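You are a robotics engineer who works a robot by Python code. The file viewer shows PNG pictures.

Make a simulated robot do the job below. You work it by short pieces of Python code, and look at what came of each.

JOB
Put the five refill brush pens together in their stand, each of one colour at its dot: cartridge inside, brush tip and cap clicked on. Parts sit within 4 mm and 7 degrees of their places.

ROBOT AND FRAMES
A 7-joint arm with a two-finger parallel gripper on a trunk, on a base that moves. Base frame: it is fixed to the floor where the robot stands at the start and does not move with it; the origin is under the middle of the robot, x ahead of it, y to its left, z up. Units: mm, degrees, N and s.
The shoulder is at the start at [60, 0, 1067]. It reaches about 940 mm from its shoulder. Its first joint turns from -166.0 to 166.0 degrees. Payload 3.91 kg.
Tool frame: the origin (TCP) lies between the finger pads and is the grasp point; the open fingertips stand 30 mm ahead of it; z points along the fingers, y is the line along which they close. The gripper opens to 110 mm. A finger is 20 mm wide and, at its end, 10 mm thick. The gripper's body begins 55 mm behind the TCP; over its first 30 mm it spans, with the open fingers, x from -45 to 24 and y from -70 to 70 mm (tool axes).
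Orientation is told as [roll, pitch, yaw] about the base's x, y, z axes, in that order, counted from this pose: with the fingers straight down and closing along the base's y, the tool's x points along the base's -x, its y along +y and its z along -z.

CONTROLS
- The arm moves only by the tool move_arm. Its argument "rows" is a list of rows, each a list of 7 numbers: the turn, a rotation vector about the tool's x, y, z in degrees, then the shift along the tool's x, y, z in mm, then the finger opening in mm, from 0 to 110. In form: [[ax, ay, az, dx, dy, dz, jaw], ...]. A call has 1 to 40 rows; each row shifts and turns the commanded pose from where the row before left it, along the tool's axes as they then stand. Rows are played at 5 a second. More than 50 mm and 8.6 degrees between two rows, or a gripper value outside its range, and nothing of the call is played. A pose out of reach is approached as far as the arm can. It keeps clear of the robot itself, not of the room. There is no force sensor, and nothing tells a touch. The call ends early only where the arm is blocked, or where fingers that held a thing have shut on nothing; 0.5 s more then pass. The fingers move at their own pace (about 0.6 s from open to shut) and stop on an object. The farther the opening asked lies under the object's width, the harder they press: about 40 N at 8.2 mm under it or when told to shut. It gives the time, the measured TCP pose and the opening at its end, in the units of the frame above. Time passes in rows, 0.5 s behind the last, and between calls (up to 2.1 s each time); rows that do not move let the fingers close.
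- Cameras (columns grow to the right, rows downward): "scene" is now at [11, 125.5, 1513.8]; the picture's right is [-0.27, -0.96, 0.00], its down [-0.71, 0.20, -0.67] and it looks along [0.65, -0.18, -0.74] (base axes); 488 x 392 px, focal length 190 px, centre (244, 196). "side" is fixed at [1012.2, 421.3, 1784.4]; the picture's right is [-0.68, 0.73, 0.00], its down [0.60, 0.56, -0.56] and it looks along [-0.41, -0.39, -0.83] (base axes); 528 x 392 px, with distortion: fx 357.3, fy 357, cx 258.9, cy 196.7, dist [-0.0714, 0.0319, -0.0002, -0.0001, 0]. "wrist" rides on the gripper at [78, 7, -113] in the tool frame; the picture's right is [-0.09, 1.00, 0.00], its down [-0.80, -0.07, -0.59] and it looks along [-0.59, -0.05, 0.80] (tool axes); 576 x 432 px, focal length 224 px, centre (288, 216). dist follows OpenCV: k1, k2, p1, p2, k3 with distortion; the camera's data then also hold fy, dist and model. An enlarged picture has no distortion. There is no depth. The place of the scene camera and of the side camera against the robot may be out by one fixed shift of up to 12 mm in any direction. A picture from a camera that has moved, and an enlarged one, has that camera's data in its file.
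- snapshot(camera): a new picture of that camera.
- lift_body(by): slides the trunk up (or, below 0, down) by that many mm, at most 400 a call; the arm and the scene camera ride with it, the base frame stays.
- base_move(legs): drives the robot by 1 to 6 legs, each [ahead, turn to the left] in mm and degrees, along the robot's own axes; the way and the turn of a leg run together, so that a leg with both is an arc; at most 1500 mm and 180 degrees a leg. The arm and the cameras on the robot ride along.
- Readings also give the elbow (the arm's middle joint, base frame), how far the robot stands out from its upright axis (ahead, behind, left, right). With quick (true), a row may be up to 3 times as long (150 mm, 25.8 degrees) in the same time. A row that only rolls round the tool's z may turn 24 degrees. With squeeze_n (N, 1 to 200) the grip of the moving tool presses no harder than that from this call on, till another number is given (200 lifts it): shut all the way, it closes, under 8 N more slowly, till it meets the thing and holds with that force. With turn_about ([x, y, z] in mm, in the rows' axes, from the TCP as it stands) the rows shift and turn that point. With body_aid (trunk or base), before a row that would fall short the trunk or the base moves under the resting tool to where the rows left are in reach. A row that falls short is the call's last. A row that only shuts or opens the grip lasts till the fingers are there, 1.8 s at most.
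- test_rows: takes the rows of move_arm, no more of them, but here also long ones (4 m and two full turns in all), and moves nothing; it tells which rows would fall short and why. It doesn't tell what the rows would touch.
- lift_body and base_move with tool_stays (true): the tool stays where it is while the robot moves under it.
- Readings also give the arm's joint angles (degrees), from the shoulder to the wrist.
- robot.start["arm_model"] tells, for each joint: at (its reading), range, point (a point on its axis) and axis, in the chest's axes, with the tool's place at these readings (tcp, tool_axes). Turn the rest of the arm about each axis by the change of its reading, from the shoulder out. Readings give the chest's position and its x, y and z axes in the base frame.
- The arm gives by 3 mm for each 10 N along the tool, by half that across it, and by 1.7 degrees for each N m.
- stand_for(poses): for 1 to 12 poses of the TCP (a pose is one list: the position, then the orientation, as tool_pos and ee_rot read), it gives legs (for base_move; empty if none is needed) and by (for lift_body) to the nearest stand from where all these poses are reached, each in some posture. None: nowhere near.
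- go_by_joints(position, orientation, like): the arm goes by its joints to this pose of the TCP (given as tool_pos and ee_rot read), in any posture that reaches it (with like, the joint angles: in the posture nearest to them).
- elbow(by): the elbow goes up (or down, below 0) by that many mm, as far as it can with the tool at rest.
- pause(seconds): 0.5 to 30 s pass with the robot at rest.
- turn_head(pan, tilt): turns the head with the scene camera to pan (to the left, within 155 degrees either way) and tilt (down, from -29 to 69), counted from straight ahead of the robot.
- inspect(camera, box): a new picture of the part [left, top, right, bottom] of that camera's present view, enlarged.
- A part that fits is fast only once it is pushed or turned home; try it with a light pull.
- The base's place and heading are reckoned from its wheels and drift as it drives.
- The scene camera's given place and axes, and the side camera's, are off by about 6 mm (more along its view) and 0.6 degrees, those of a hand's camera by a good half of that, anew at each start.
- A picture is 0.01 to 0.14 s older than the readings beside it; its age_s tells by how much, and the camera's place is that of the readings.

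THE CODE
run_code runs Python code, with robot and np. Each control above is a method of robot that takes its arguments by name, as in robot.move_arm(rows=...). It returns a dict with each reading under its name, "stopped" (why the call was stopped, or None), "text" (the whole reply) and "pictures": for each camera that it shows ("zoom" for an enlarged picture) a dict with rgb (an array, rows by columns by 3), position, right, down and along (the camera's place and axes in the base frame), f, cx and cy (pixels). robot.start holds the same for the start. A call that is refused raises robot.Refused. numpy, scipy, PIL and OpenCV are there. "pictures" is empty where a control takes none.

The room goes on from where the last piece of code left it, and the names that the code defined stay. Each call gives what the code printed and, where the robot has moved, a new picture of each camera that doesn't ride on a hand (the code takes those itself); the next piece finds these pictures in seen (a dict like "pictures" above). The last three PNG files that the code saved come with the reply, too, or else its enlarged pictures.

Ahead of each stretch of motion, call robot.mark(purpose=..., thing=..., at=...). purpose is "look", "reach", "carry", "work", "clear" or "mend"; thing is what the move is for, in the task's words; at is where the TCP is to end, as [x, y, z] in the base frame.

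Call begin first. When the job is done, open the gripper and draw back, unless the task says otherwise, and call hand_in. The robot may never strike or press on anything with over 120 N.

Request:
begin()

```text
The code runs in /workdir/runs/start0.
clock: 0.0
tool_pos: [221.7, -263.9, 1102.0]
ee_rot: [0.0, 0.1, 0.0]
opening: 109.8
joint angles: [10.1, -10.9, -43.1, 127.6, -8.6, 60.7, -48.4]
elbow: [11.7, -19.2, 1444.5]
trunk travel left (down, up): [-512.0, 98.0]
robot x, y, heading: [-0.1, -0.6, 0.0]
stands out: [278.0, 250.0, 258.0, 333.0]
chest position: [-0.6, -0.9, 1066.7]
chest axes: [[1.0, 0.0, 0.0], [0.0, 1.0, 0.0], [0.0, 0.0, 1.0]]
head pan, tilt: [-15.6, 47.9]
at 0 s; pictures: scene, side
```

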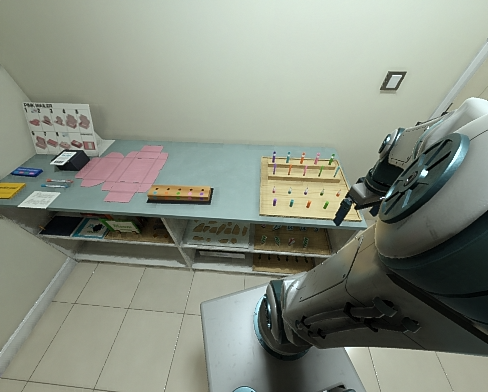

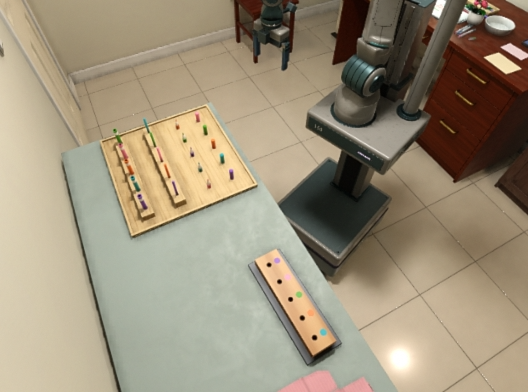

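```python
from PIL import Image
import cv2
print(robot.start.keys())
print(robot.start['arm_model'])
for k,v in robot.start['pictures'].items(): print(k,{a:b for a,b in v.items() if a!='rgb'})
z1=robot.inspect(camera='side',box=[90,95,270,245])['pictures']['zoom']
z2=robot.inspect(camera='scene',box=[250,140,370,230])['pictures']['zoom']
z3=robot.inspect(camera='side',box=[230,240,360,370])['pictures']['zoom']
for z in (z1,z2,z3): print(z['rgb'].shape,{a:b for a,b in z.items() if a!='rgb'})
```

```text
dict_keys(['stopped', 'text', 'clock', 'tool_pos', 'ee_rot', 'opening', 'joint angles', 'elbow', 'trunk travel left (down, up)', 'robot x, y, heading', 'stands out', 'chest position', 'chest axes', 'head pan, tilt', 'pictures', 'arm_model'])
{'at': [10.06, -10.95, -43.1, 127.64, -8.56, 60.68, -48.41], 'range': [[-164.0, 164.0], [-84.0, 118.0], [-147.0, 147.0], [2.0, 147.0], [-164.0, 164.0], [-115.0, 115.0], [-172.0, 172.0]], 'point': [[60.0, 0.0, -159.9], [60.0, 0.0, 0.1], [38.7, 3.8, 112.0], [11.1, -17.6, 378.4], [83.9, -108.0, 356.1], [221.6, -263.3, 239.5], [221.6, -263.3, 169.5]], 'axis': [[0.0, 0.0, -1.0], [0.1747, 0.9846, 0.0], [-0.187, 0.0332, 0.9818], [0.7881, 0.6017, 0.1298], [0.5786, -0.6522, -0.4898], [0.7481, 0.6636, 0.0], [-0.0001, 0.0, -1.0]], 'slides': [False, False, False, False, False, False, False], 'tcp': [221.6, -263.3, 34.5], 'tool_axes': [[-1.0, 0.0001, 0.0001], [0.0001, 1.0, 0.0], [-0.0001, 0.0, -1.0]]}
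scene {'position': array([  11. ,  125.5, 1513.8]), 'right': array([-0.2693, -0.9631,  0.    ]), 'down': array([-0.7145,  0.1998, -0.6705]), 'along': array([ 0.6457, -0.1806, -0.7419]), 'f': 190.1, 'cx': 244.0, 'cy': 196.0, 'age_s': 0.108}
wrist {'position': array([ 144. , -256.4, 1213.1]), 'right': array([0.0901, 0.9959, 0.    ]), 'down': array([ 0.8011, -0.0724,  0.5942]), 'along': array([ 0.5917, -0.0535, -0.8043]), 'f': 224.3, 'cx': 288.0, 'cy': 216.0, 'age_s': 0.088}
side {'position': array([1012.2,  421.3, 1784.4]), 'right': array([-0.6844,  0.7291,  0.    ]), 'down': array([ 0.6015,  0.5647, -0.565 ]), 'along': array([-0.4119, -0.3867, -0.8251]), 'f': 357.3, 'cx': 258.9, 'cy': 196.7, 'fy': 357.0, 'dist': array([-0.0714,  0.0319, -0.0002, -0.0001,  0.    ]), 'model': 'radial', 'age_s': 0.113}
(393, 528, 3) {'position': array([1012.2,  421.3, 1784.4]), 'right': array([-0.6844,  0.7291,  0.    ]), 'down': array([ 0.6015,  0.5647, -0.565 ]), 'along': array([-0.4119, -0.3867, -0.8251]), 'f': 918.1, 'cx': 470.8, 'cy': 266.5, 'age_s': 0.113}
(392, 488, 3) {'position': array([  11. ,  125.5, 1513.8]), 'right': array([-0.2693, -0.9631,  0.    ]), 'down': array([-0.7145,  0.1998, -0.6705]), 'along': array([ 0.6457, -0.1806, -0.7419]), 'f': 772.9, 'cx': -24.4, 'cy': 240.7, 'age_s': 0.108}
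(393, 528, 3) {'position': array([1012.2,  421.3, 1784.4]), 'right': array([-0.6844,  0.7291,  0.    ]), 'down': array([ 0.6015,  0.5647, -0.565 ]), 'along': array([-0.4119, -0.3867, -0.8251]), 'f': 1049.8, 'cx': 155.4, 'cy': -127.6, 'age_s': 0.113}
at 0 s; pictures: 002_zoom.png, 003_zoom.png, 004_zoom.png
```

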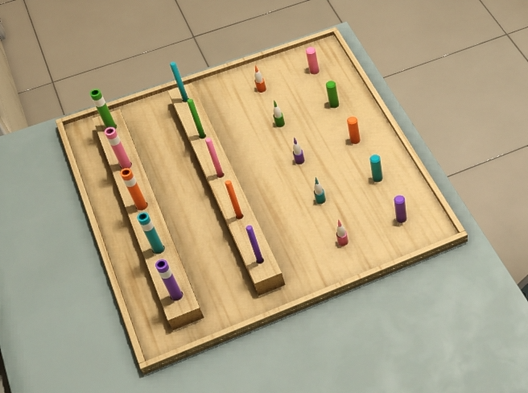

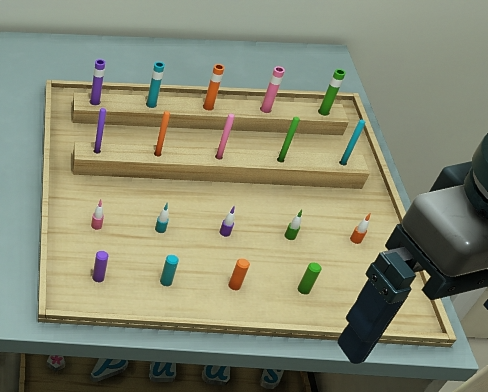

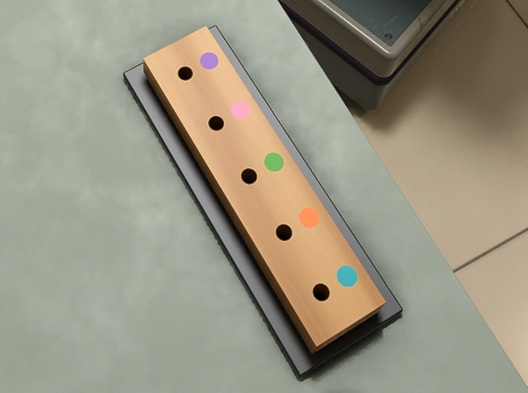

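```python
import pickle,os
P={}
def zoom(name,cam,box,scale=2):
    z=robot.inspect(camera=cam,box=[int(round(b)) for b in box])['pictures']['zoom']
    P[name]=z
    return z
def save(name,fn=None,scale=2):
    z=P[name] if isinstance(name,str) else name
    im=Image.fromarray(z['rgb']); im=im.resize((int(im.width*scale),int(im.height*scale)),Image.BICUBIC)
    im.save((fn or name)+'.png')
def ray(z,u,v):
    x=(u-z['cx'])/z['f']; y=(v-z['cy'])/z.get('fy',z['f'])
    if 'dist' in z:
        q=cv2.undistortPoints(np.array([[[x,y]]],float),np.eye(3),np.array(z['dist'],float)); x,y=q[0,0]
    d=np.array(z['along'])+x*np.array(z['right'])+y*np.array(z['down'])
    return np.array(z['position'],float),d/np.linalg.norm(d)
def proj(z,p):
    d=np.array(p,float)-z['position']
    a=d@z['along']
    return np.array([z['cx']+z['f']*(d@z['right'])/a, z['cy']+z['f']*(d@z['down'])/a]).T
def tri(*rs):
    A=np.zeros((3,3));b=np.zeros(3)
    for o,d in rs:
        M=np.eye(3)-np.outer(d,d);A+=M;b+=M@o
    p=np.linalg.solve(A,b)
    return p,[round(float(np.linalg.norm(np.cross(p-o,d))),1) for o,d in rs]
def atz(r,z):
    o,d=r; return o+d*(z-o[2])/d[2]
np.set_printoptions(precision=1,suppress=True,linewidth=150)
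zoom('sd_a','side',[105,160,193,226]); save('sd_a')
zoom('sc_a','scene',[262,145,343,210]); save('sc_a')
zoom('sc_s','scene',[140,162,221,227]); save('sc_s')
```

```text
at 0 s; pictures: sd_a.png, sc_a.png, sc_s.png
```

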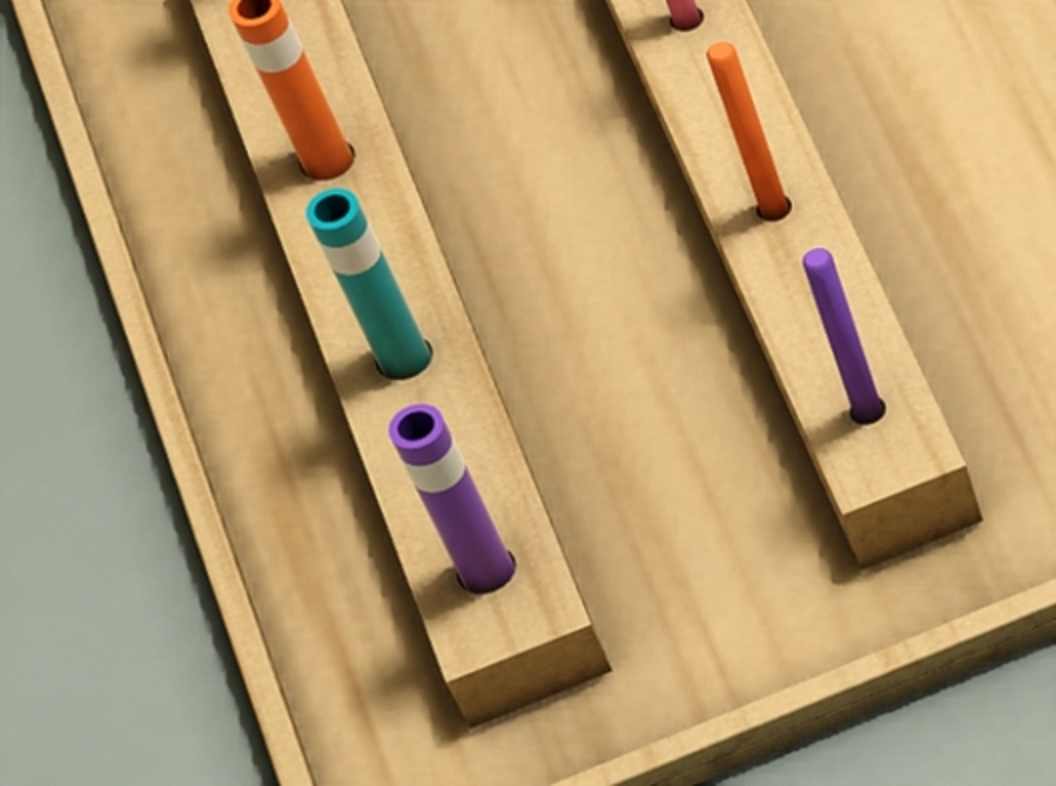

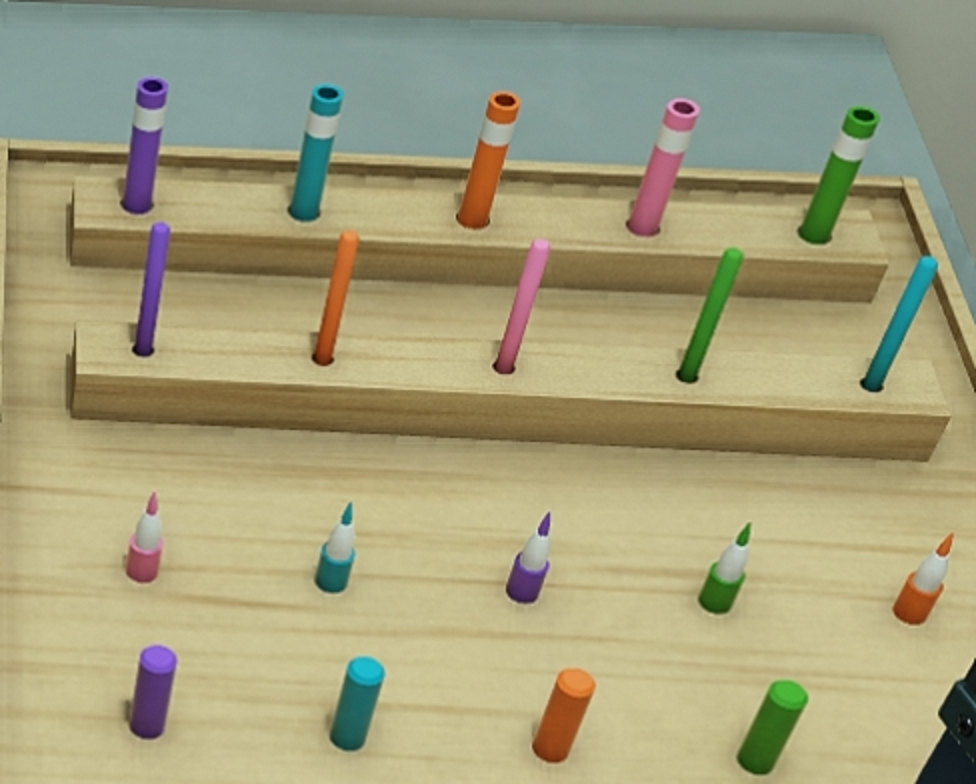

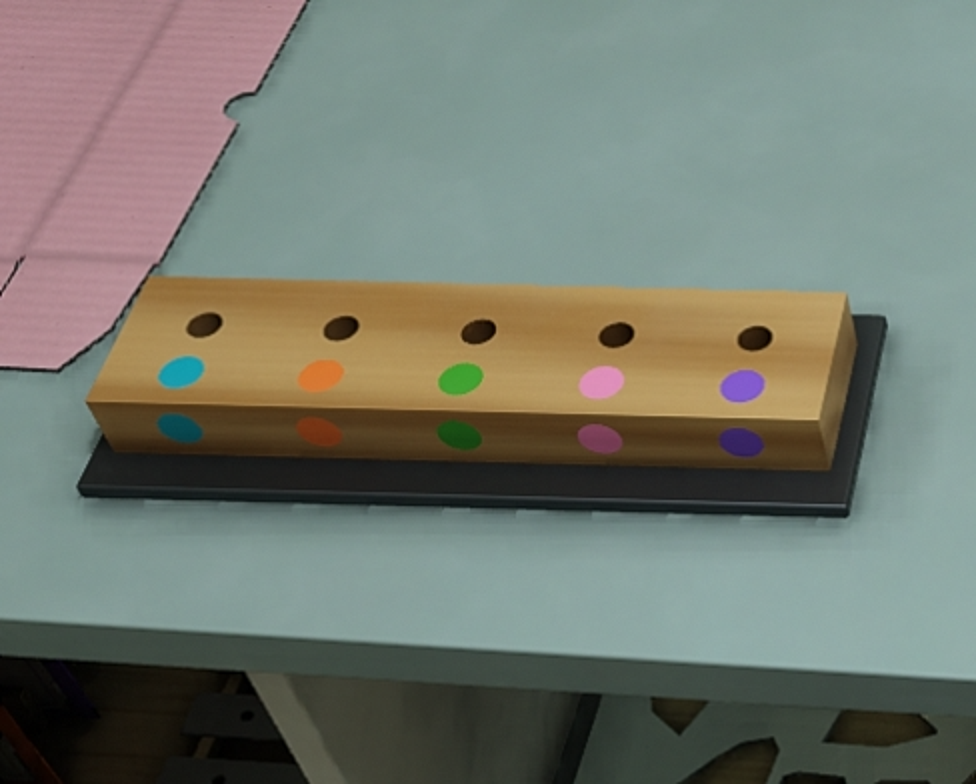

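```python
zoom('sd_b','side',[100,105,188,171]); save('sd_b')
zoom('sd_c','side',[165,132,253,198]); save('sd_c')
zoom('sd_d','side',[155,98,243,164]); save('sd_d')
P['sd_s']=z3
P['w0']=robot.snapshot(camera='wrist')['pictures']['wrist']
```

```text
at 0 s; pictures: sd_b.png, sd_c.png, sd_d.png
```

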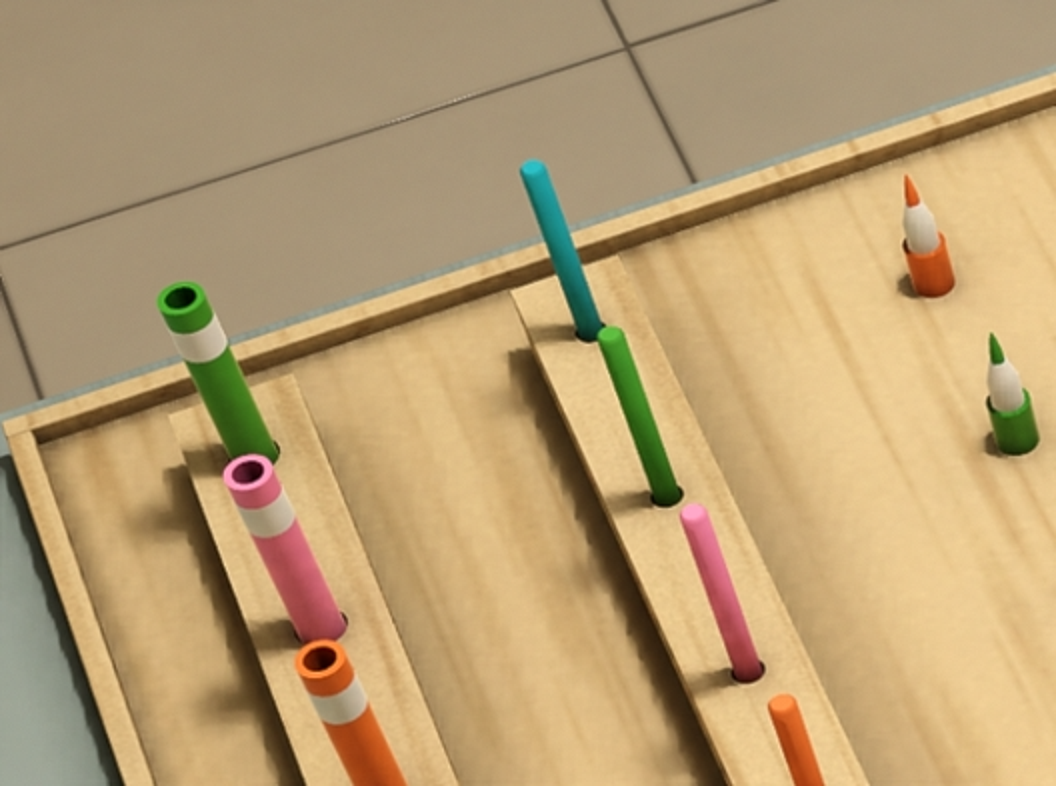

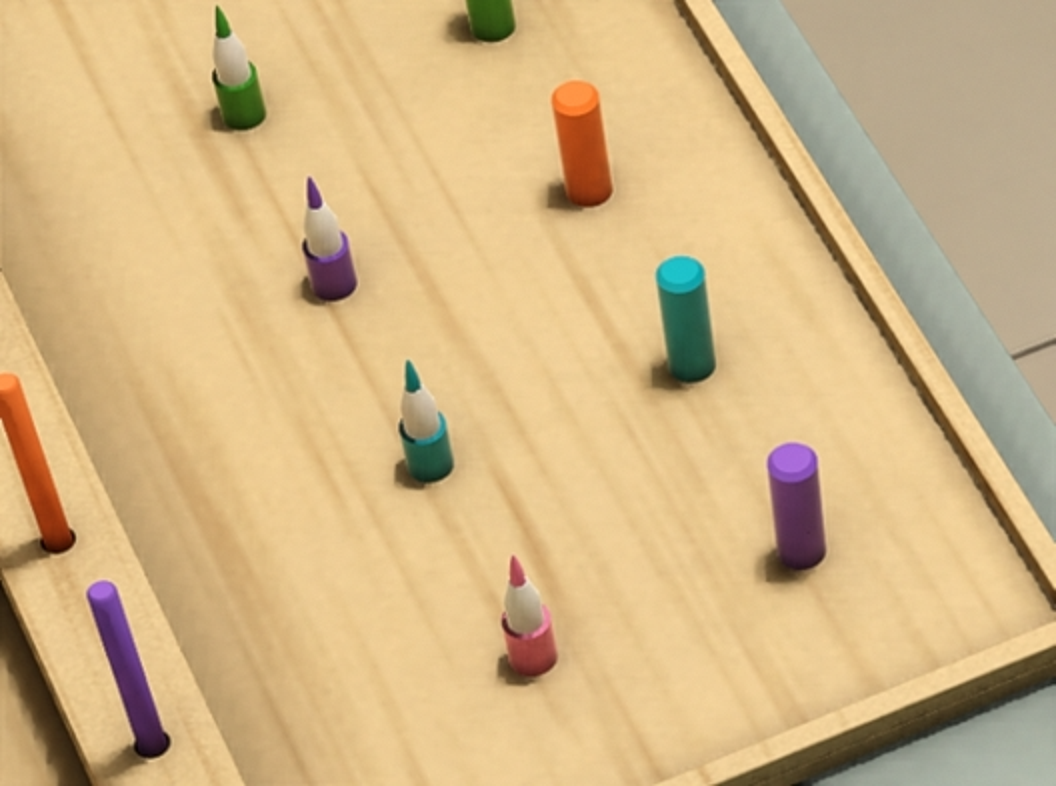

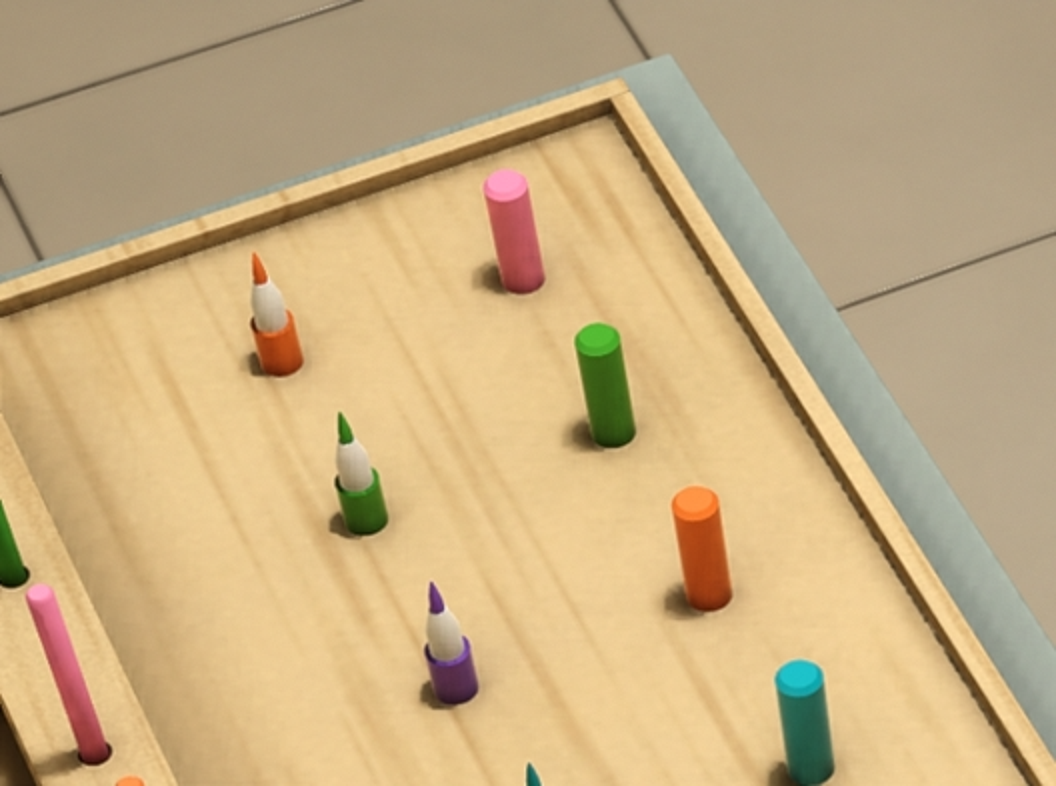

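```python
save('w0'); save('sd_s')
zoom('sd_g','side',[230,10,318,76]); save('sd_g')
```

```text
at 0 s; pictures: w0.png, sd_s.png, sd_g.png
```

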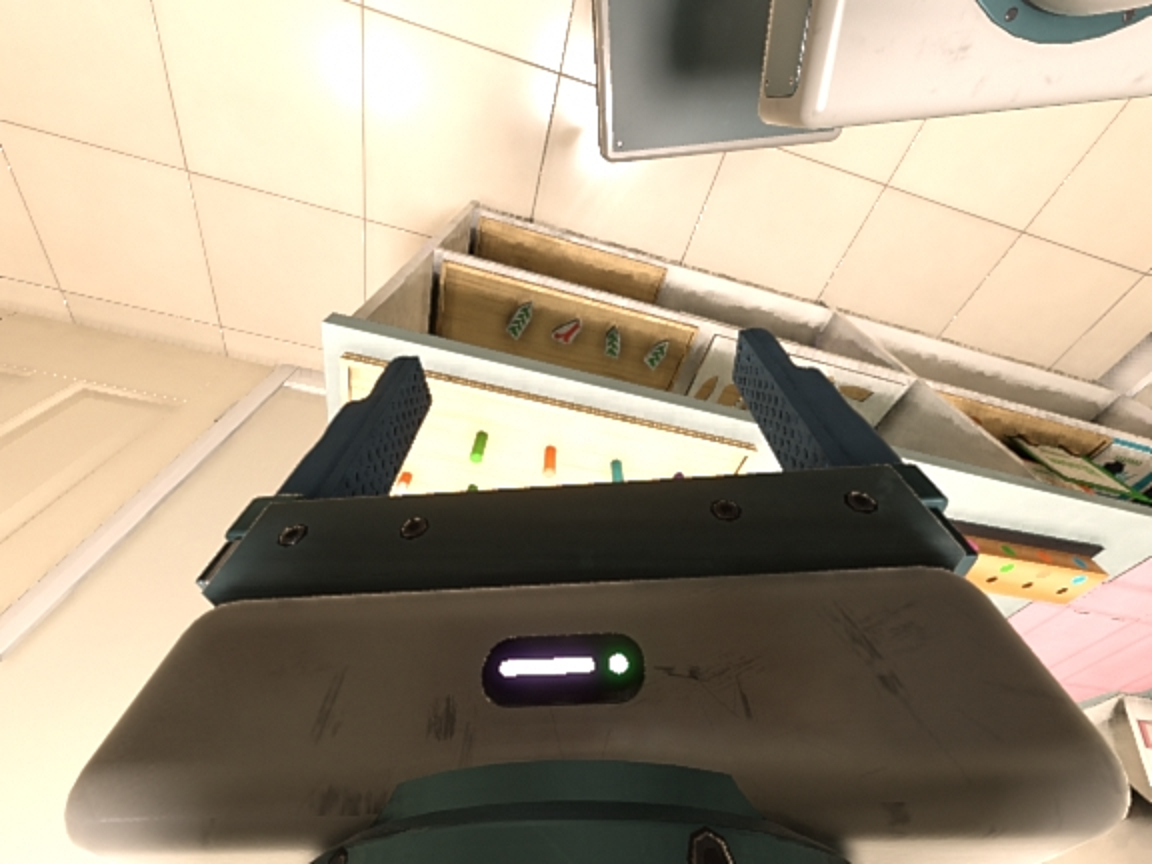

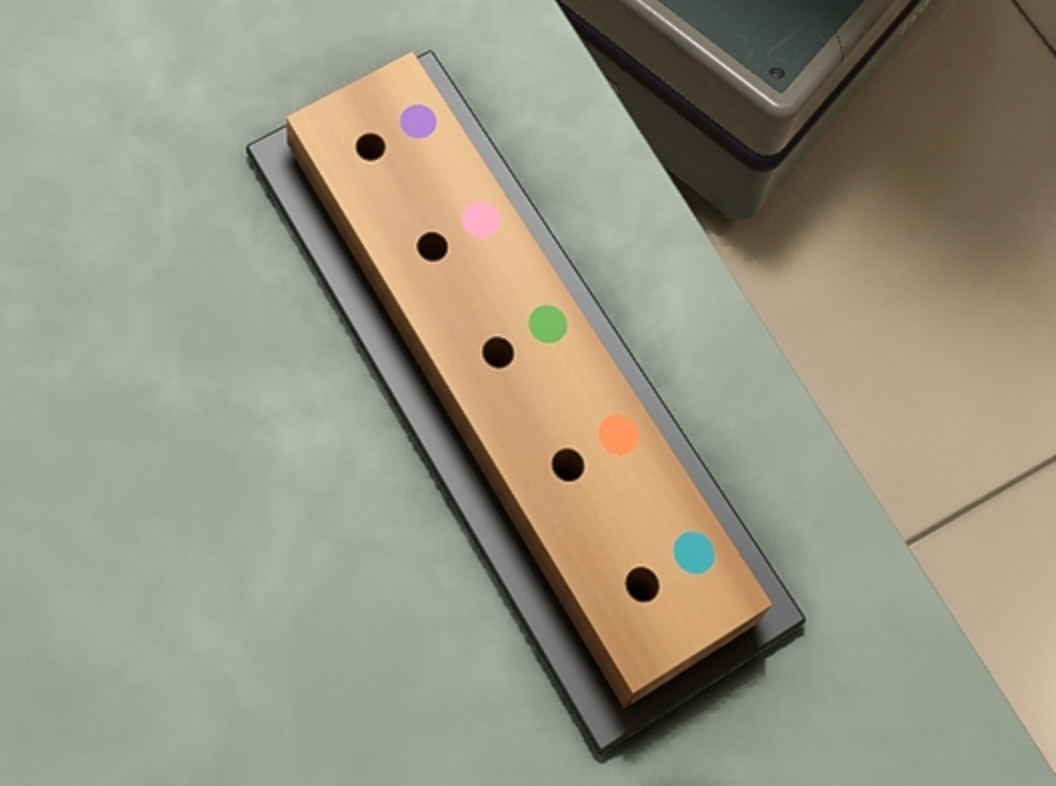

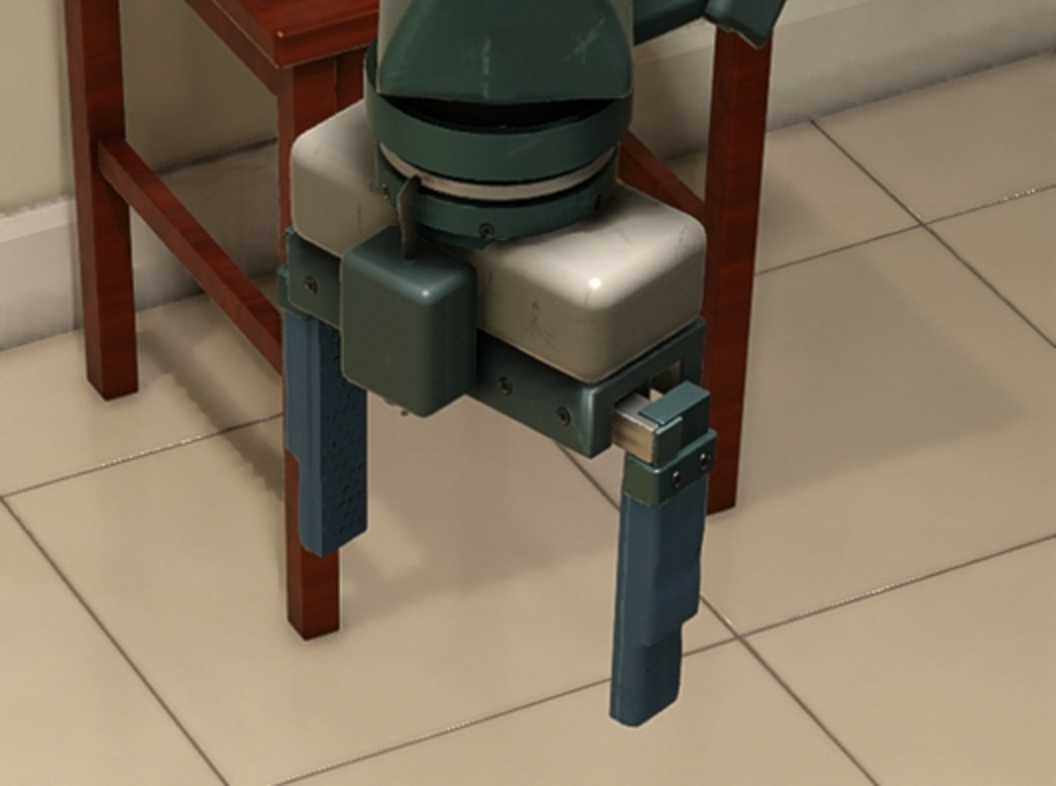

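```python
obs={}
def add(n,pic,u,v,s=2): obs.setdefault(n,[]).append((pic,u/s,v/s))
for c,a,b in [('purple',(755,338),(370,147)),('pink',(616,335),(432,247)),('green',(478.5,331),(498,352.5)),('orange',(341,328),(568,465)),('teal',(204.5,324.5),(642.5,584.5))]:
    add('hole_'+c,'sc_s',*a); add('hole_'+c,'sd_s',*b)
for c,a,b in [('purple',(742.5,386),(418,121)),('pink',(601.5,382.5),(481,219.5)),('green',(461,379),(547.5,324)),('orange',(321,375.5),(618.5,435)),('teal',(181.5,372),(694,552.5))]:
    add('dot_'+c,'sc_s',*a); add('dot_'+c,'sd_s',*b)
for c,a,p,b in [('purple',(152.5,86),'sd_a',(418,426)),('teal',(327,93),'sd_a',(333.5,209)),('orange',(504,100.5),'sd_b',(321,659.5)),('pink',(682.5,108),'sd_b',(249,472.5)),('green',(862.5,116),'sd_b',(181,298.5))]:
    add('bar_'+c,'sc_a',*a); add('bar_'+c,p,*b)
for c,a,p,b in [('purple',(160.5,229),'sd_a',(818,259)),('orange',(349,237),'sd_a',(721,52)),('pink',(540.5,245.5),'sd_b',(694,514)),('green',(733.5,254),'sd_b',(610.5,335)),('teal',(928,262),'sd_b',(532.5,168))]:
    add('car_'+c,'sc_a',*a); add('car_'+c,p,*b)
for c,a,p,b in [('pink',(154,492),'sd_c',(514,555)),('teal',(350,502),'sd_c',(408,360)),('purple',(548.5,512),'sd_c',(310,177)),('green',(749,523),'sd_d',(340,412)),('orange',(951.5,533),'sd_d',(255,252))]:
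    add('tip_'+c,'sc_a',*a); add('tip_'+c,p,*b)
for c,a,p,b in [('purple',(158,659),'sd_c',(793,460)),('teal',(365.5,670),'sd_c',(681,272)),('orange',(576,682),'sd_c',(575.5,97)),('green',(788,694),'sd_d',(598,339))]:
    add('cap_'+c,'sc_a',*a); add('cap_'+c,p,*b)
add('cap_pink','sd_d',506,184)
for n,a,p,b in [('barblk_top',(73,228),'sd_a',(590,625)),('barblk_bot',(71,264),'sd_a',(611,669)),('carblk_top',(76,372),'sd_a',(964,464)),('carblk_bot',(73,417),'sd_a',(982,519)),('barhole_p',(137.5,205),'sd_a',(486,571)),('carhole_p',(144,350),'sd_a',(867,410))]:
    add(n,'sc_a',*a); add(n,p,*b)
for n,a,b in [('st_c1',(820,421),(413,52)),('st_c2',(847,294),(287,119)),('st_c3',(150,277),(631,694)),('st_c4',(87,401),(772,604)),('pl1',(848,505),(432,51)),('pl2',(886,317),(248,148)),('pl4',(79,485),(804,619))]:
    add(n,'sc_s',*a); add(n,'sd_s',*b)
X={}
for n,o in obs.items():
    if len(o)>1:
        X[n],e=tri(*[ray(P[p],u,v) for p,u,v in o]); print(n,X[n],e)
```

```text
hole_purple [692.  152.8 835.8] [6.3, 6.3]
hole_pink [709.5 207.8 835.5] [6.5, 6.5]
hole_green [727.  262.6 835.7] [7.0, 7.0]
hole_orange [744.5 317.6 835.4] [7.4, 7.4]
hole_teal [762.1 372.5 835.4] [7.9, 7.9]
dot_purple [666.1 160.9 836.3] [6.2, 6.2]
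dot_pink [683.7 215.8 836.1] [6.6, 6.6]
dot_green [701.3 270.7 835.8] [6.9, 6.9]
dot_orange [719.  325.8 835.6] [7.4, 7.4]
dot_teal [736.5 380.7 835.5] [7.8, 7.8]
bar_purple [ 814.4 -270.1  895.4] [5.8, 5.8]
bar_teal [ 787.5 -344.5  895.6] [5.8, 5.8]
bar_orange [ 760.4 -419.3  895.4] [6.0, 6.0]
bar_pink [ 733.2 -494.   895.5] [6.2, 6.2]
bar_green [ 706.2 -569.1  895. ] [6.3, 6.3]
car_purple [ 711.3 -232.4  900.3] [5.1, 5.1]
car_orange [ 684.5 -306.9  900.6] [5.0, 5.0]
car_pink [ 657.3 -381.6  900.5] [5.5, 5.5]
car_green [ 630.2 -456.4  900.6] [5.6, 5.6]
car_teal [ 603.3 -531.   900.8] [5.8, 5.8]
tip_pink [ 608.6 -194.4  851.9] [5.2, 5.2]
tip_teal [ 581.8 -269.   851.8] [5.2, 5.2]
tip_purple [ 554.7 -343.6  851.9] [5.3, 5.3]
tip_green [ 527.6 -418.5  851.5] [5.4, 5.4]
tip_orange [ 500.3 -492.9  851.8] [5.7, 5.7]
cap_purple [ 529.  -165.2  845.7] [4.8, 4.8]
cap_teal [ 502.1 -239.7  846. ] [4.8, 4.8]
cap_orange [ 475.2 -314.5  845.4] [5.0, 5.0]
cap_green [ 448.1 -389.   845.2] [5.2, 5.2]
barblk_top [ 806.7 -235.2  827.2] [5.8, 5.8]
barblk_bot [ 806.7 -235.7  804.8] [6.6, 6.6]
carblk_top [ 705.6 -198.5  832.3] [5.6, 5.6]
carblk_bot [ 705.4 -199.1  804.7] [6.3, 6.3]
barhole_p [ 815.2 -270.9  826.5] [6.4, 6.4]
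carhole_p [ 711.9 -233.   831.3] [5.9, 5.9]
st_c1 [639.6 134.  835.3] [6.4, 6.4]
st_c2 [708.3 112.6 834.4] [6.5, 6.5]
st_c3 [799.5 396.  833.8] [7.8, 7.8]
st_c4 [730.7 417.5 835. ] [8.3, 8.3]
pl1 [620.3 130.7 804. ] [7.2, 7.2]
pl2 [722.8  98.2 802. ] [7.2, 7.2]
pl4 [716.8 431.4 803.2] [8.5, 8.5]
at 0 s; pictures: none, as the robot has not moved
```

```python
P['sc0']=robot.start['pictures']['scene']; P['sd0']=robot.start['pictures']['side']
zoom('sc_f','scene',[140,190,391,392]); save('sc_f')
zoom('sd_f','side',[230,70,500,300]); save('sd_f')
n=np.array([0.941,-0.338,0]); t=np.array([0.338,0.941,0])
for nm,p in [('edge sc',atz(ray(P['sc_s'],0,620/2),797)),('edge sc',atz(ray(P['sc_s'],976/2,681/2),797)),('edge sd',atz(ray(P['sd_s'],556/2,0),797)),('edge sd',atz(ray(P['sd_s'],1056/2,770/2),797)),('corner',atz(ray(P['sd_d'],670/2,55/2),797))]:
    print(nm,p,p@n,p@t)
poses=[[706,-569,900,0,0,-20],[706,-569,1000,0,0,-20],[814,-270,900,0,0,-20],[762,372,900,0,0,-20],[762,372,1040,0,0,-20],[421,-464,835,0,0,-20],[529,-165,835,0,0,-20]]
print(robot.stand_for(poses=poses)['text'])
```

```text
edge sc [660.1 450.9 797. ] 468.7767084972969 647.4443476291577
edge sc [529.2  90.2 797. ] 467.5095404485764 263.80773802294686
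edge sd [549.6 164.  797. ] 461.7663909002006 340.08306194220427
edge sd [688.3 553.9 797. ] 460.5275851258536 753.8436866034024
corner [ 310.3 -509.2  797. ] 464.11019328116834 -374.2521895377935
legs: None
by: None
at 0 s; pictures: scene, side, sc_f.png, sd_f.png
```

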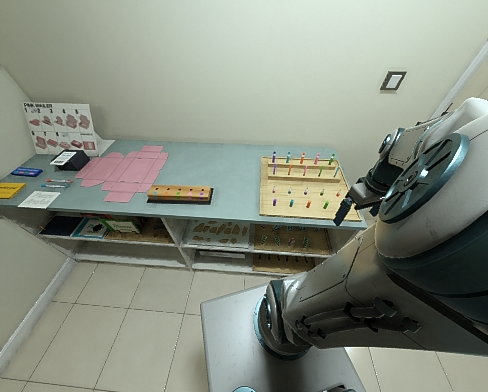

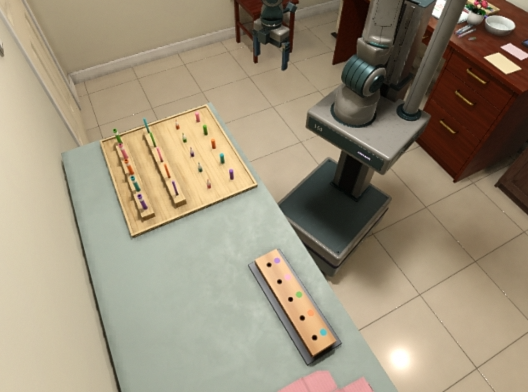

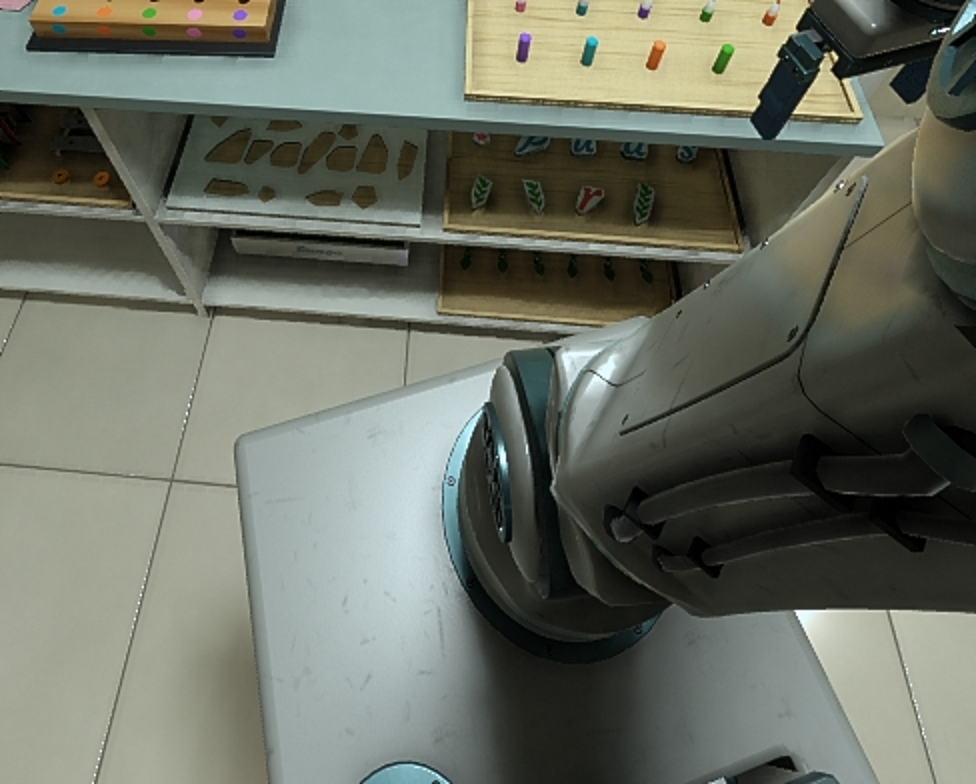

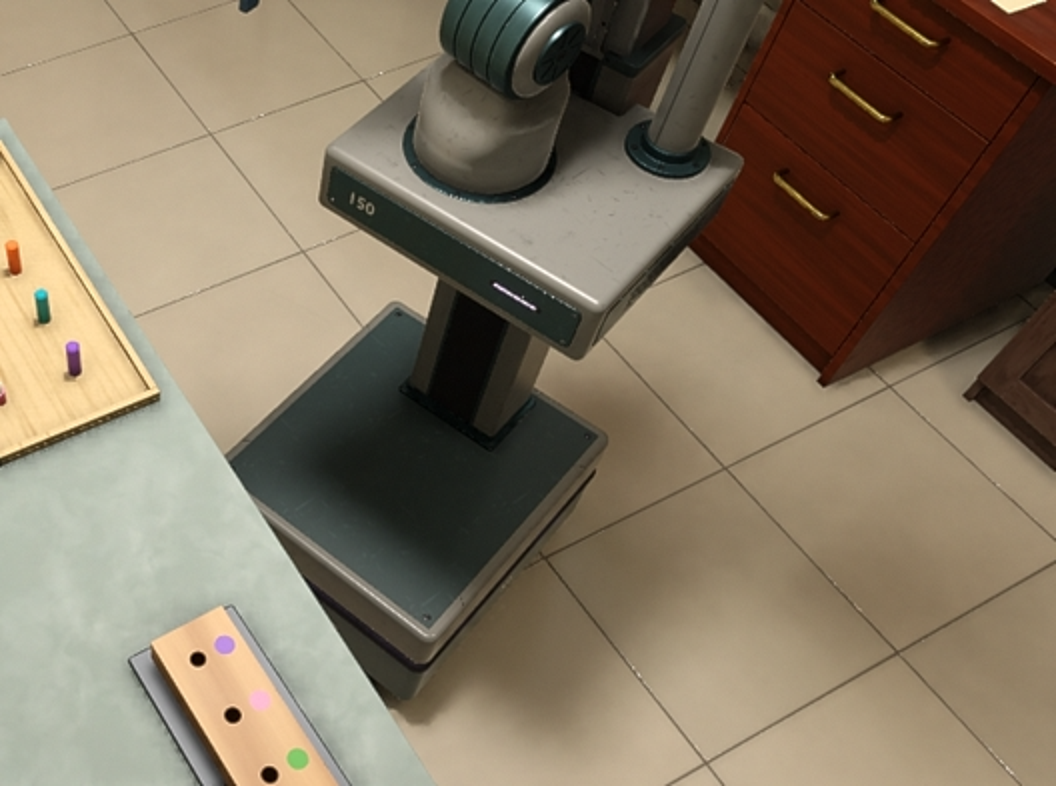

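```python
from scipy.spatial.transform import Rotation as Rot
R0=np.diag([-1.,1,-1])
def Rtool(rpy): return Rot.from_euler('xyz',rpy,degrees=True).as_matrix()@R0
def rpy_of(R): return Rot.from_matrix(R@R0.T).as_euler('xyz',degrees=True)
for nm,p in [('shelf foot',atz(ray(P['sc_f'],203,315),0)),('base fl',atz(ray(P['sd_f'],405,700),20))]:
    print(nm,p,p@n,p@t)
for zz in (250,280,310):
    print(zz,[atz(ray(P['sd_f'],u,v),zz) for u,v in [(430,640),(605,437),(397,303),(226,462)]])
print('chest corner',tri(ray(P['sd_f'],598,308),ray(P['sc_f'],238,440)))
cur=np.array(robot.start['tool_pos']);Rc=Rtool([0,0,0])
for zz in (870,1000):
  for r in (620,660,690,720):
    p=np.array([60+r*np.cos(-0.7),r*np.sin(-0.7),zz])
    d=Rc.T@(p-cur)
    print(zz,r,robot.test_rows(rows=[[0,0,0,*d.tolist(),60]])['text'][:400])
```

```text
shelf foot [ 78.2 104.4   0. ] 38.27986640819495 124.62835902613443
base fl [ 610.4 1071.3   20. ] 212.26344769949137 1214.3557198571266
250 [array([534.1, 979.8, 250. ]), array([-162., 1117.,  250.]), array([-151.1,  564.8,  250. ]), array([537.1, 458.7, 250. ])]
280 [array([543.4, 968.9, 280. ]), array([-139.1, 1103.4,  280. ]), array([-128.4,  562. ,  280. ]), array([546.4, 457.9, 280. ])]
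310 [array([552.8, 958. , 310. ]), array([-116.1, 1089.8,  310. ]), array([-105.6,  559.2,  310. ]), array([555.6, 457.2, 310. ])]
chest corner (array([  84.9,  412.6, 1025.1]), [331.0, 331.0])
870 620 every row is in reach
870 660 every row is in reach
870 690 every row is in reach
870 720 every row is in reach
1000 620 every row is in reach
1000 660 every row is in reach
1000 690 every row is in reach
1000 720 every row is in reach
at 0 s; pictures: scene, side
```

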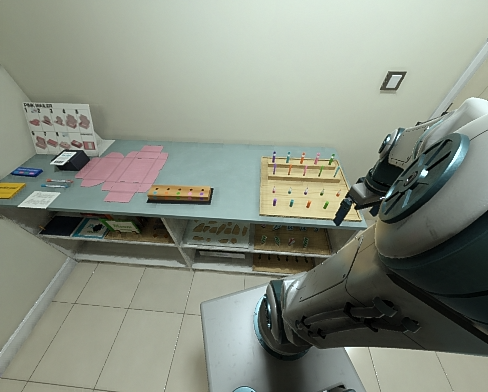

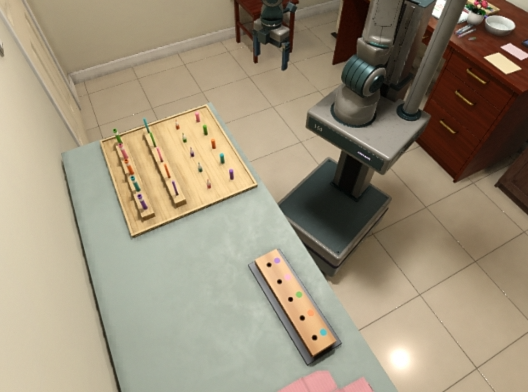

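```python
def ray2(nm,u,v): return ray(P[nm],u/2,v/2)
for nm,p in [('shelf foot',atz(ray2('sc_f',203,315),0)),('base fl',atz(ray2('sd_f',405,700),20))]:
    print(nm,p,p@n,p@t)
for zz in (250,280,310):
    print(zz,[atz(ray2('sd_f',u,v),zz) for u,v in [(430,640),(605,437),(397,303),(226,462)]])
print('chest corner',tri(ray2('sd_f',598,308),ray2('sc_f',238,440)))
for zz in (870,1000):
  for r in (730,740,760):
    p=np.array([60+r*np.cos(-0.7),r*np.sin(-0.7),zz])
    d=Rc.T@(p-cur)
    print(zz,r,robot.test_rows(rows=[[0,0,0,*d.tolist(),60]])['text'][:400])
print(robot.stand_for(poses=[[706,-569,900,0,0,-20],[762,372,900,0,0,-20]])['text'])
print(robot.stand_for(poses=[[706,-569,900,0,0,-20],[692,152,900,0,0,-20]])['text'])
```

```text
shelf foot [667.3 368.5   0. ] 503.36953479895334 572.3099692376699
base fl [243.6 217.1  20. ] 155.87701984916706 286.6221804719578
250 [array([248.3, 216.2, 250. ]), array([-221.3,  212.5,  250. ]), array([-219.8, -192.1,  250. ]), array([ 221.2, -190.5,  250. ])]
280 [array([263.2, 220.2, 280. ]), array([-197.2,  216.5,  280. ]), array([-195.7, -180.1,  280. ]), array([ 236.6, -178.6,  280. ])]
310 [array([278.2, 224.2, 310. ]), array([-173.1,  220.6,  310. ]), array([-171.6, -168.1,  310. ]), array([ 252.1, -166.6,  310. ])]
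chest corner (array([175.3, 211.4, 901.3]), [4.1, 4.1])
870 730 every row is in reach
870 740 would fall short: row 1 (row 1: the arm is stretched; short by 8.0 mm and 0.0 degrees; no clear posture reaches the last pose from here; it does with the base 100.0 mm ahead and 0.0 to the left; it does with the tool turned by [-30.0, 0.0, 0.0] degrees about the base axes; with body_aid the robot looks for a place from which the rows are in reach)
870 760 would fall short: row 1 (row 1: the arm is stretched; short by 31.0 mm and 0.0 degrees; no clear posture reaches the last pose from here; it does with the base 200.0 mm ahead and 0.0 to the left; it does with the tool turned by [-21.0, -21.0, 0.0] degrees about the base axes; with body_aid the robot looks for a place from which the rows are in reach)
1000 730 would fall short: row 1 (row 1: the arm is stretched; short by 11.0 mm and 0.0 degrees; the last pose is in reach with the trunk moved by 50.0 mm; with body_aid the robot looks for a place from which the rows are in reach)
1000 740 would fall short: row 1 (row 1: the arm is stretched; short by 21.0 mm and 0.0 degrees; no clear posture reaches the last pose from here; it does with the base 100.0 mm ahead and 0.0 to the left; it does with the tool turned by [0.0, -30.0, 0.0] degrees about the base axes; with body_aid the robot looks for a place from which the rows are in reach)
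1000 760 would fall short: row 1 (row 1: the arm is stretched; short by 42.0 mm and 0.0 degrees; no clear posture reaches the last pose from here; it does with the base 200.0 mm ahead and 0.0 to the left; it does with the tool turned by [-21.0, -21.0, 0.0] degrees about the base axes; with body_aid the robot looks for a place from which the rows are in reach)
legs: None
by: None
legs: [[0.0, -26.6], [167.7, 0.0], [0.0, 11.6]]
by: 0.0
at 0 s; pictures: scene, side
```

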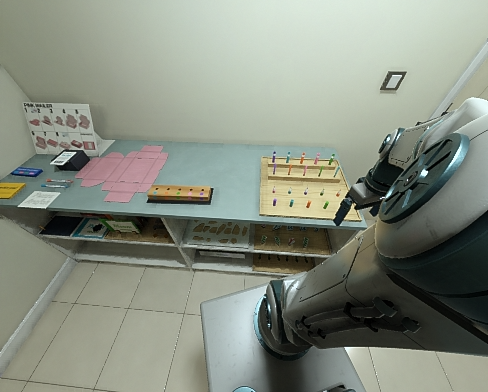

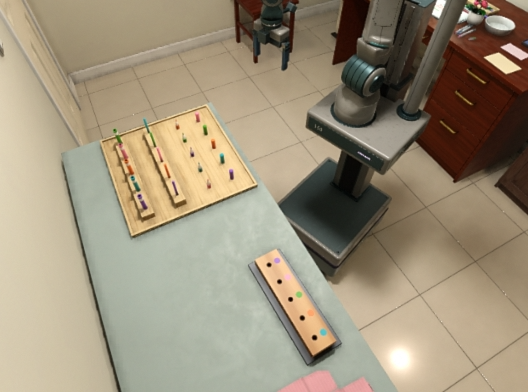

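```python
robot.mark(purpose='reach',thing='purple pen barrel',at=[315,-358,1102])
r=robot.base_move(legs=[[198,-19.8]])
print(r['text'])
LAST=r
P['w1']=robot.snapshot(camera='wrist')['pictures']['wrist']; save('w1')
np.set_printoptions(precision=4,suppress=True,linewidth=150)
print({a:b for a,b in P['w1'].items() if a!='rgb'})
print({a:b for a,b in P['w0'].items() if a!='rgb'})
```

```text
clock: 2.0
tool_pos: [301.9, -357.2, 1101.4]
ee_rot: [0.0, 0.0, -20.3]
opening: 109.8
joint angles: [10.1, -11.0, -43.1, 127.7, -8.6, 60.7, -48.5]
elbow: [190.0, -53.0, 1446.0]
trunk travel left (down, up): [-512.0, 98.0]
robot x, y, heading: [181.5, -30.6, -20.1]
stands out: [277.0, 257.0, 258.0, 333.0]
chest position: [185.4, -34.1, 1067.9]
chest axes: [[0.9388, -0.3445, 0.0002], [0.3445, 0.9388, 0.0], [-0.0002, 0.0001, 1.0]]
head pan, tilt: [-15.6, 47.9]
{'position': array([ 230.7, -323.3, 1213.1]), 'right': array([0.427 , 0.9043, 0.0015]), 'down': array([ 0.7269, -0.3443,  0.5943]), 'along': array([ 0.5378, -0.2527, -0.8043]), 'f': 224.3, 'cx': 288.0, 'cy': 216.0, 'age_s': 0.114}
{'position': array([ 144. , -256.4, 1213.1]), 'right': array([0.0901, 0.9959, 0.    ]), 'down': array([ 0.8011, -0.0724,  0.5942]), 'along': array([ 0.5917, -0.0535, -0.8043]), 'f': 224.3, 'cx': 288.0, 'cy': 216.0, 'age_s': 0.088}
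at 2 s; pictures: scene, side, w1.png
```

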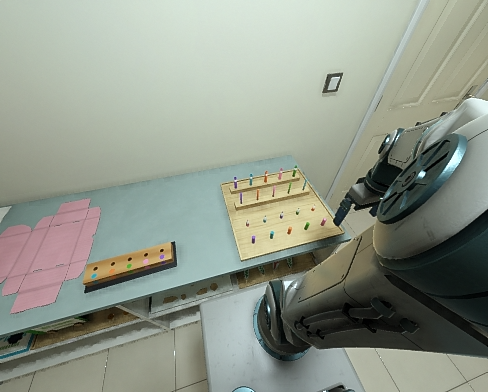

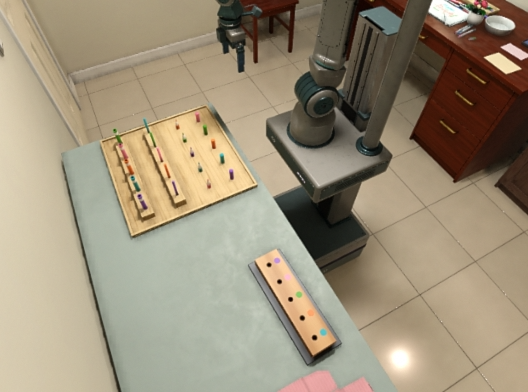

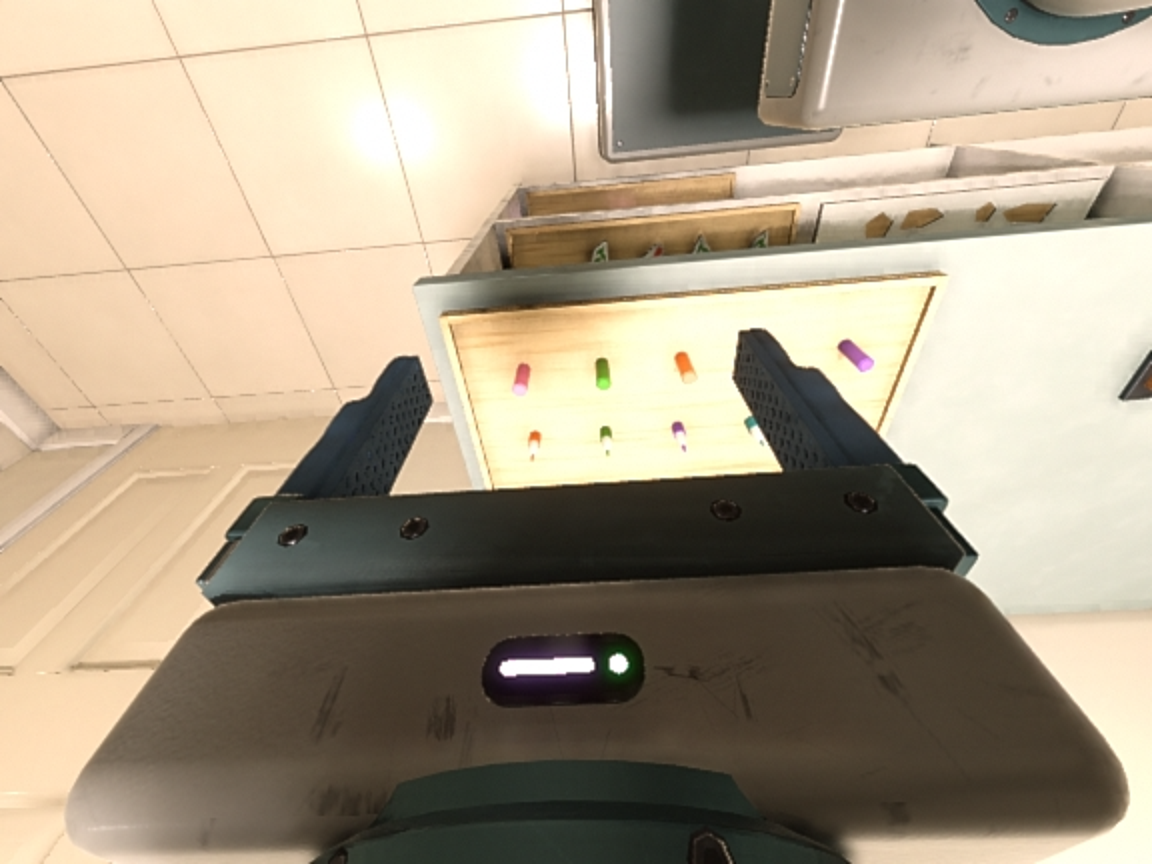

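```python
FULL={'wrist':(576,432),'scene':(488,392),'side':(528,392)}
CAM={'side':P['sd0'],'scene':seen['scene'],'wrist':P['w1']}
def projfull(z,p):
    d=np.array(p,float)-z['position']; a=d@z['along']; x=(d@z['right'])/a; y=(d@z['down'])/a
    if 'dist' in z:
        k=z['dist']; r2=x*x+y*y; s=1+k[0]*r2+k[1]*r2*r2; x*=s;y*=s
    return np.array([z['cx']+z['f']*x,z['cy']+z['f']*y])
def zoom_uv(name,cam,u,v,k=6):
    W,H=FULL[cam]; w,h=W/k,H/k
    u=min(max(u,w/2),W-w/2); v=min(max(v,h/2),H-h/2)
    return zoom(name,cam,[u-w/2,v-h/2,u+w/2,v+h/2])
def zoom_at(name,cam,p,k=6):
    u,v=projfull(CAM[cam],p); return zoom_uv(name,cam,u,v,k)
zoom_uv('w1_fl','wrist',205,205); save('w1_fl')
zoom_uv('w1_fr','wrist',395,195); save('w1_fr')
zoom_uv('w1_m','wrist',302,203,5); save('w1_m')
print({a:b for a,b in CAM['scene'].items() if a!='rgb'})
print({a:b for a,b in P['w1_fl'].items() if a!='rgb'})
```

```text
{'position': array([ 239. ,   80.8, 1513.8]), 'right': array([-0.5846, -0.8113, -0.0001]), 'down': array([-0.6018,  0.4337, -0.6707]), 'along': array([ 0.5441, -0.3921, -0.7418]), 'f': 190.1, 'cx': 244.0, 'cy': 196.0, 'age_s': 0.101}
{'position': array([ 230.7, -323.3, 1213.1]), 'right': array([0.427 , 0.9043, 0.0015]), 'down': array([ 0.7269, -0.3443,  0.5943]), 'along': array([ 0.5378, -0.2527, -0.8043]), 'f': 1345.9, 'cx': 786.0, 'cy': 282.0, 'age_s': 0.114}
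at 2 s; pictures: w1_fl.png, w1_fr.png, w1_m.png
```

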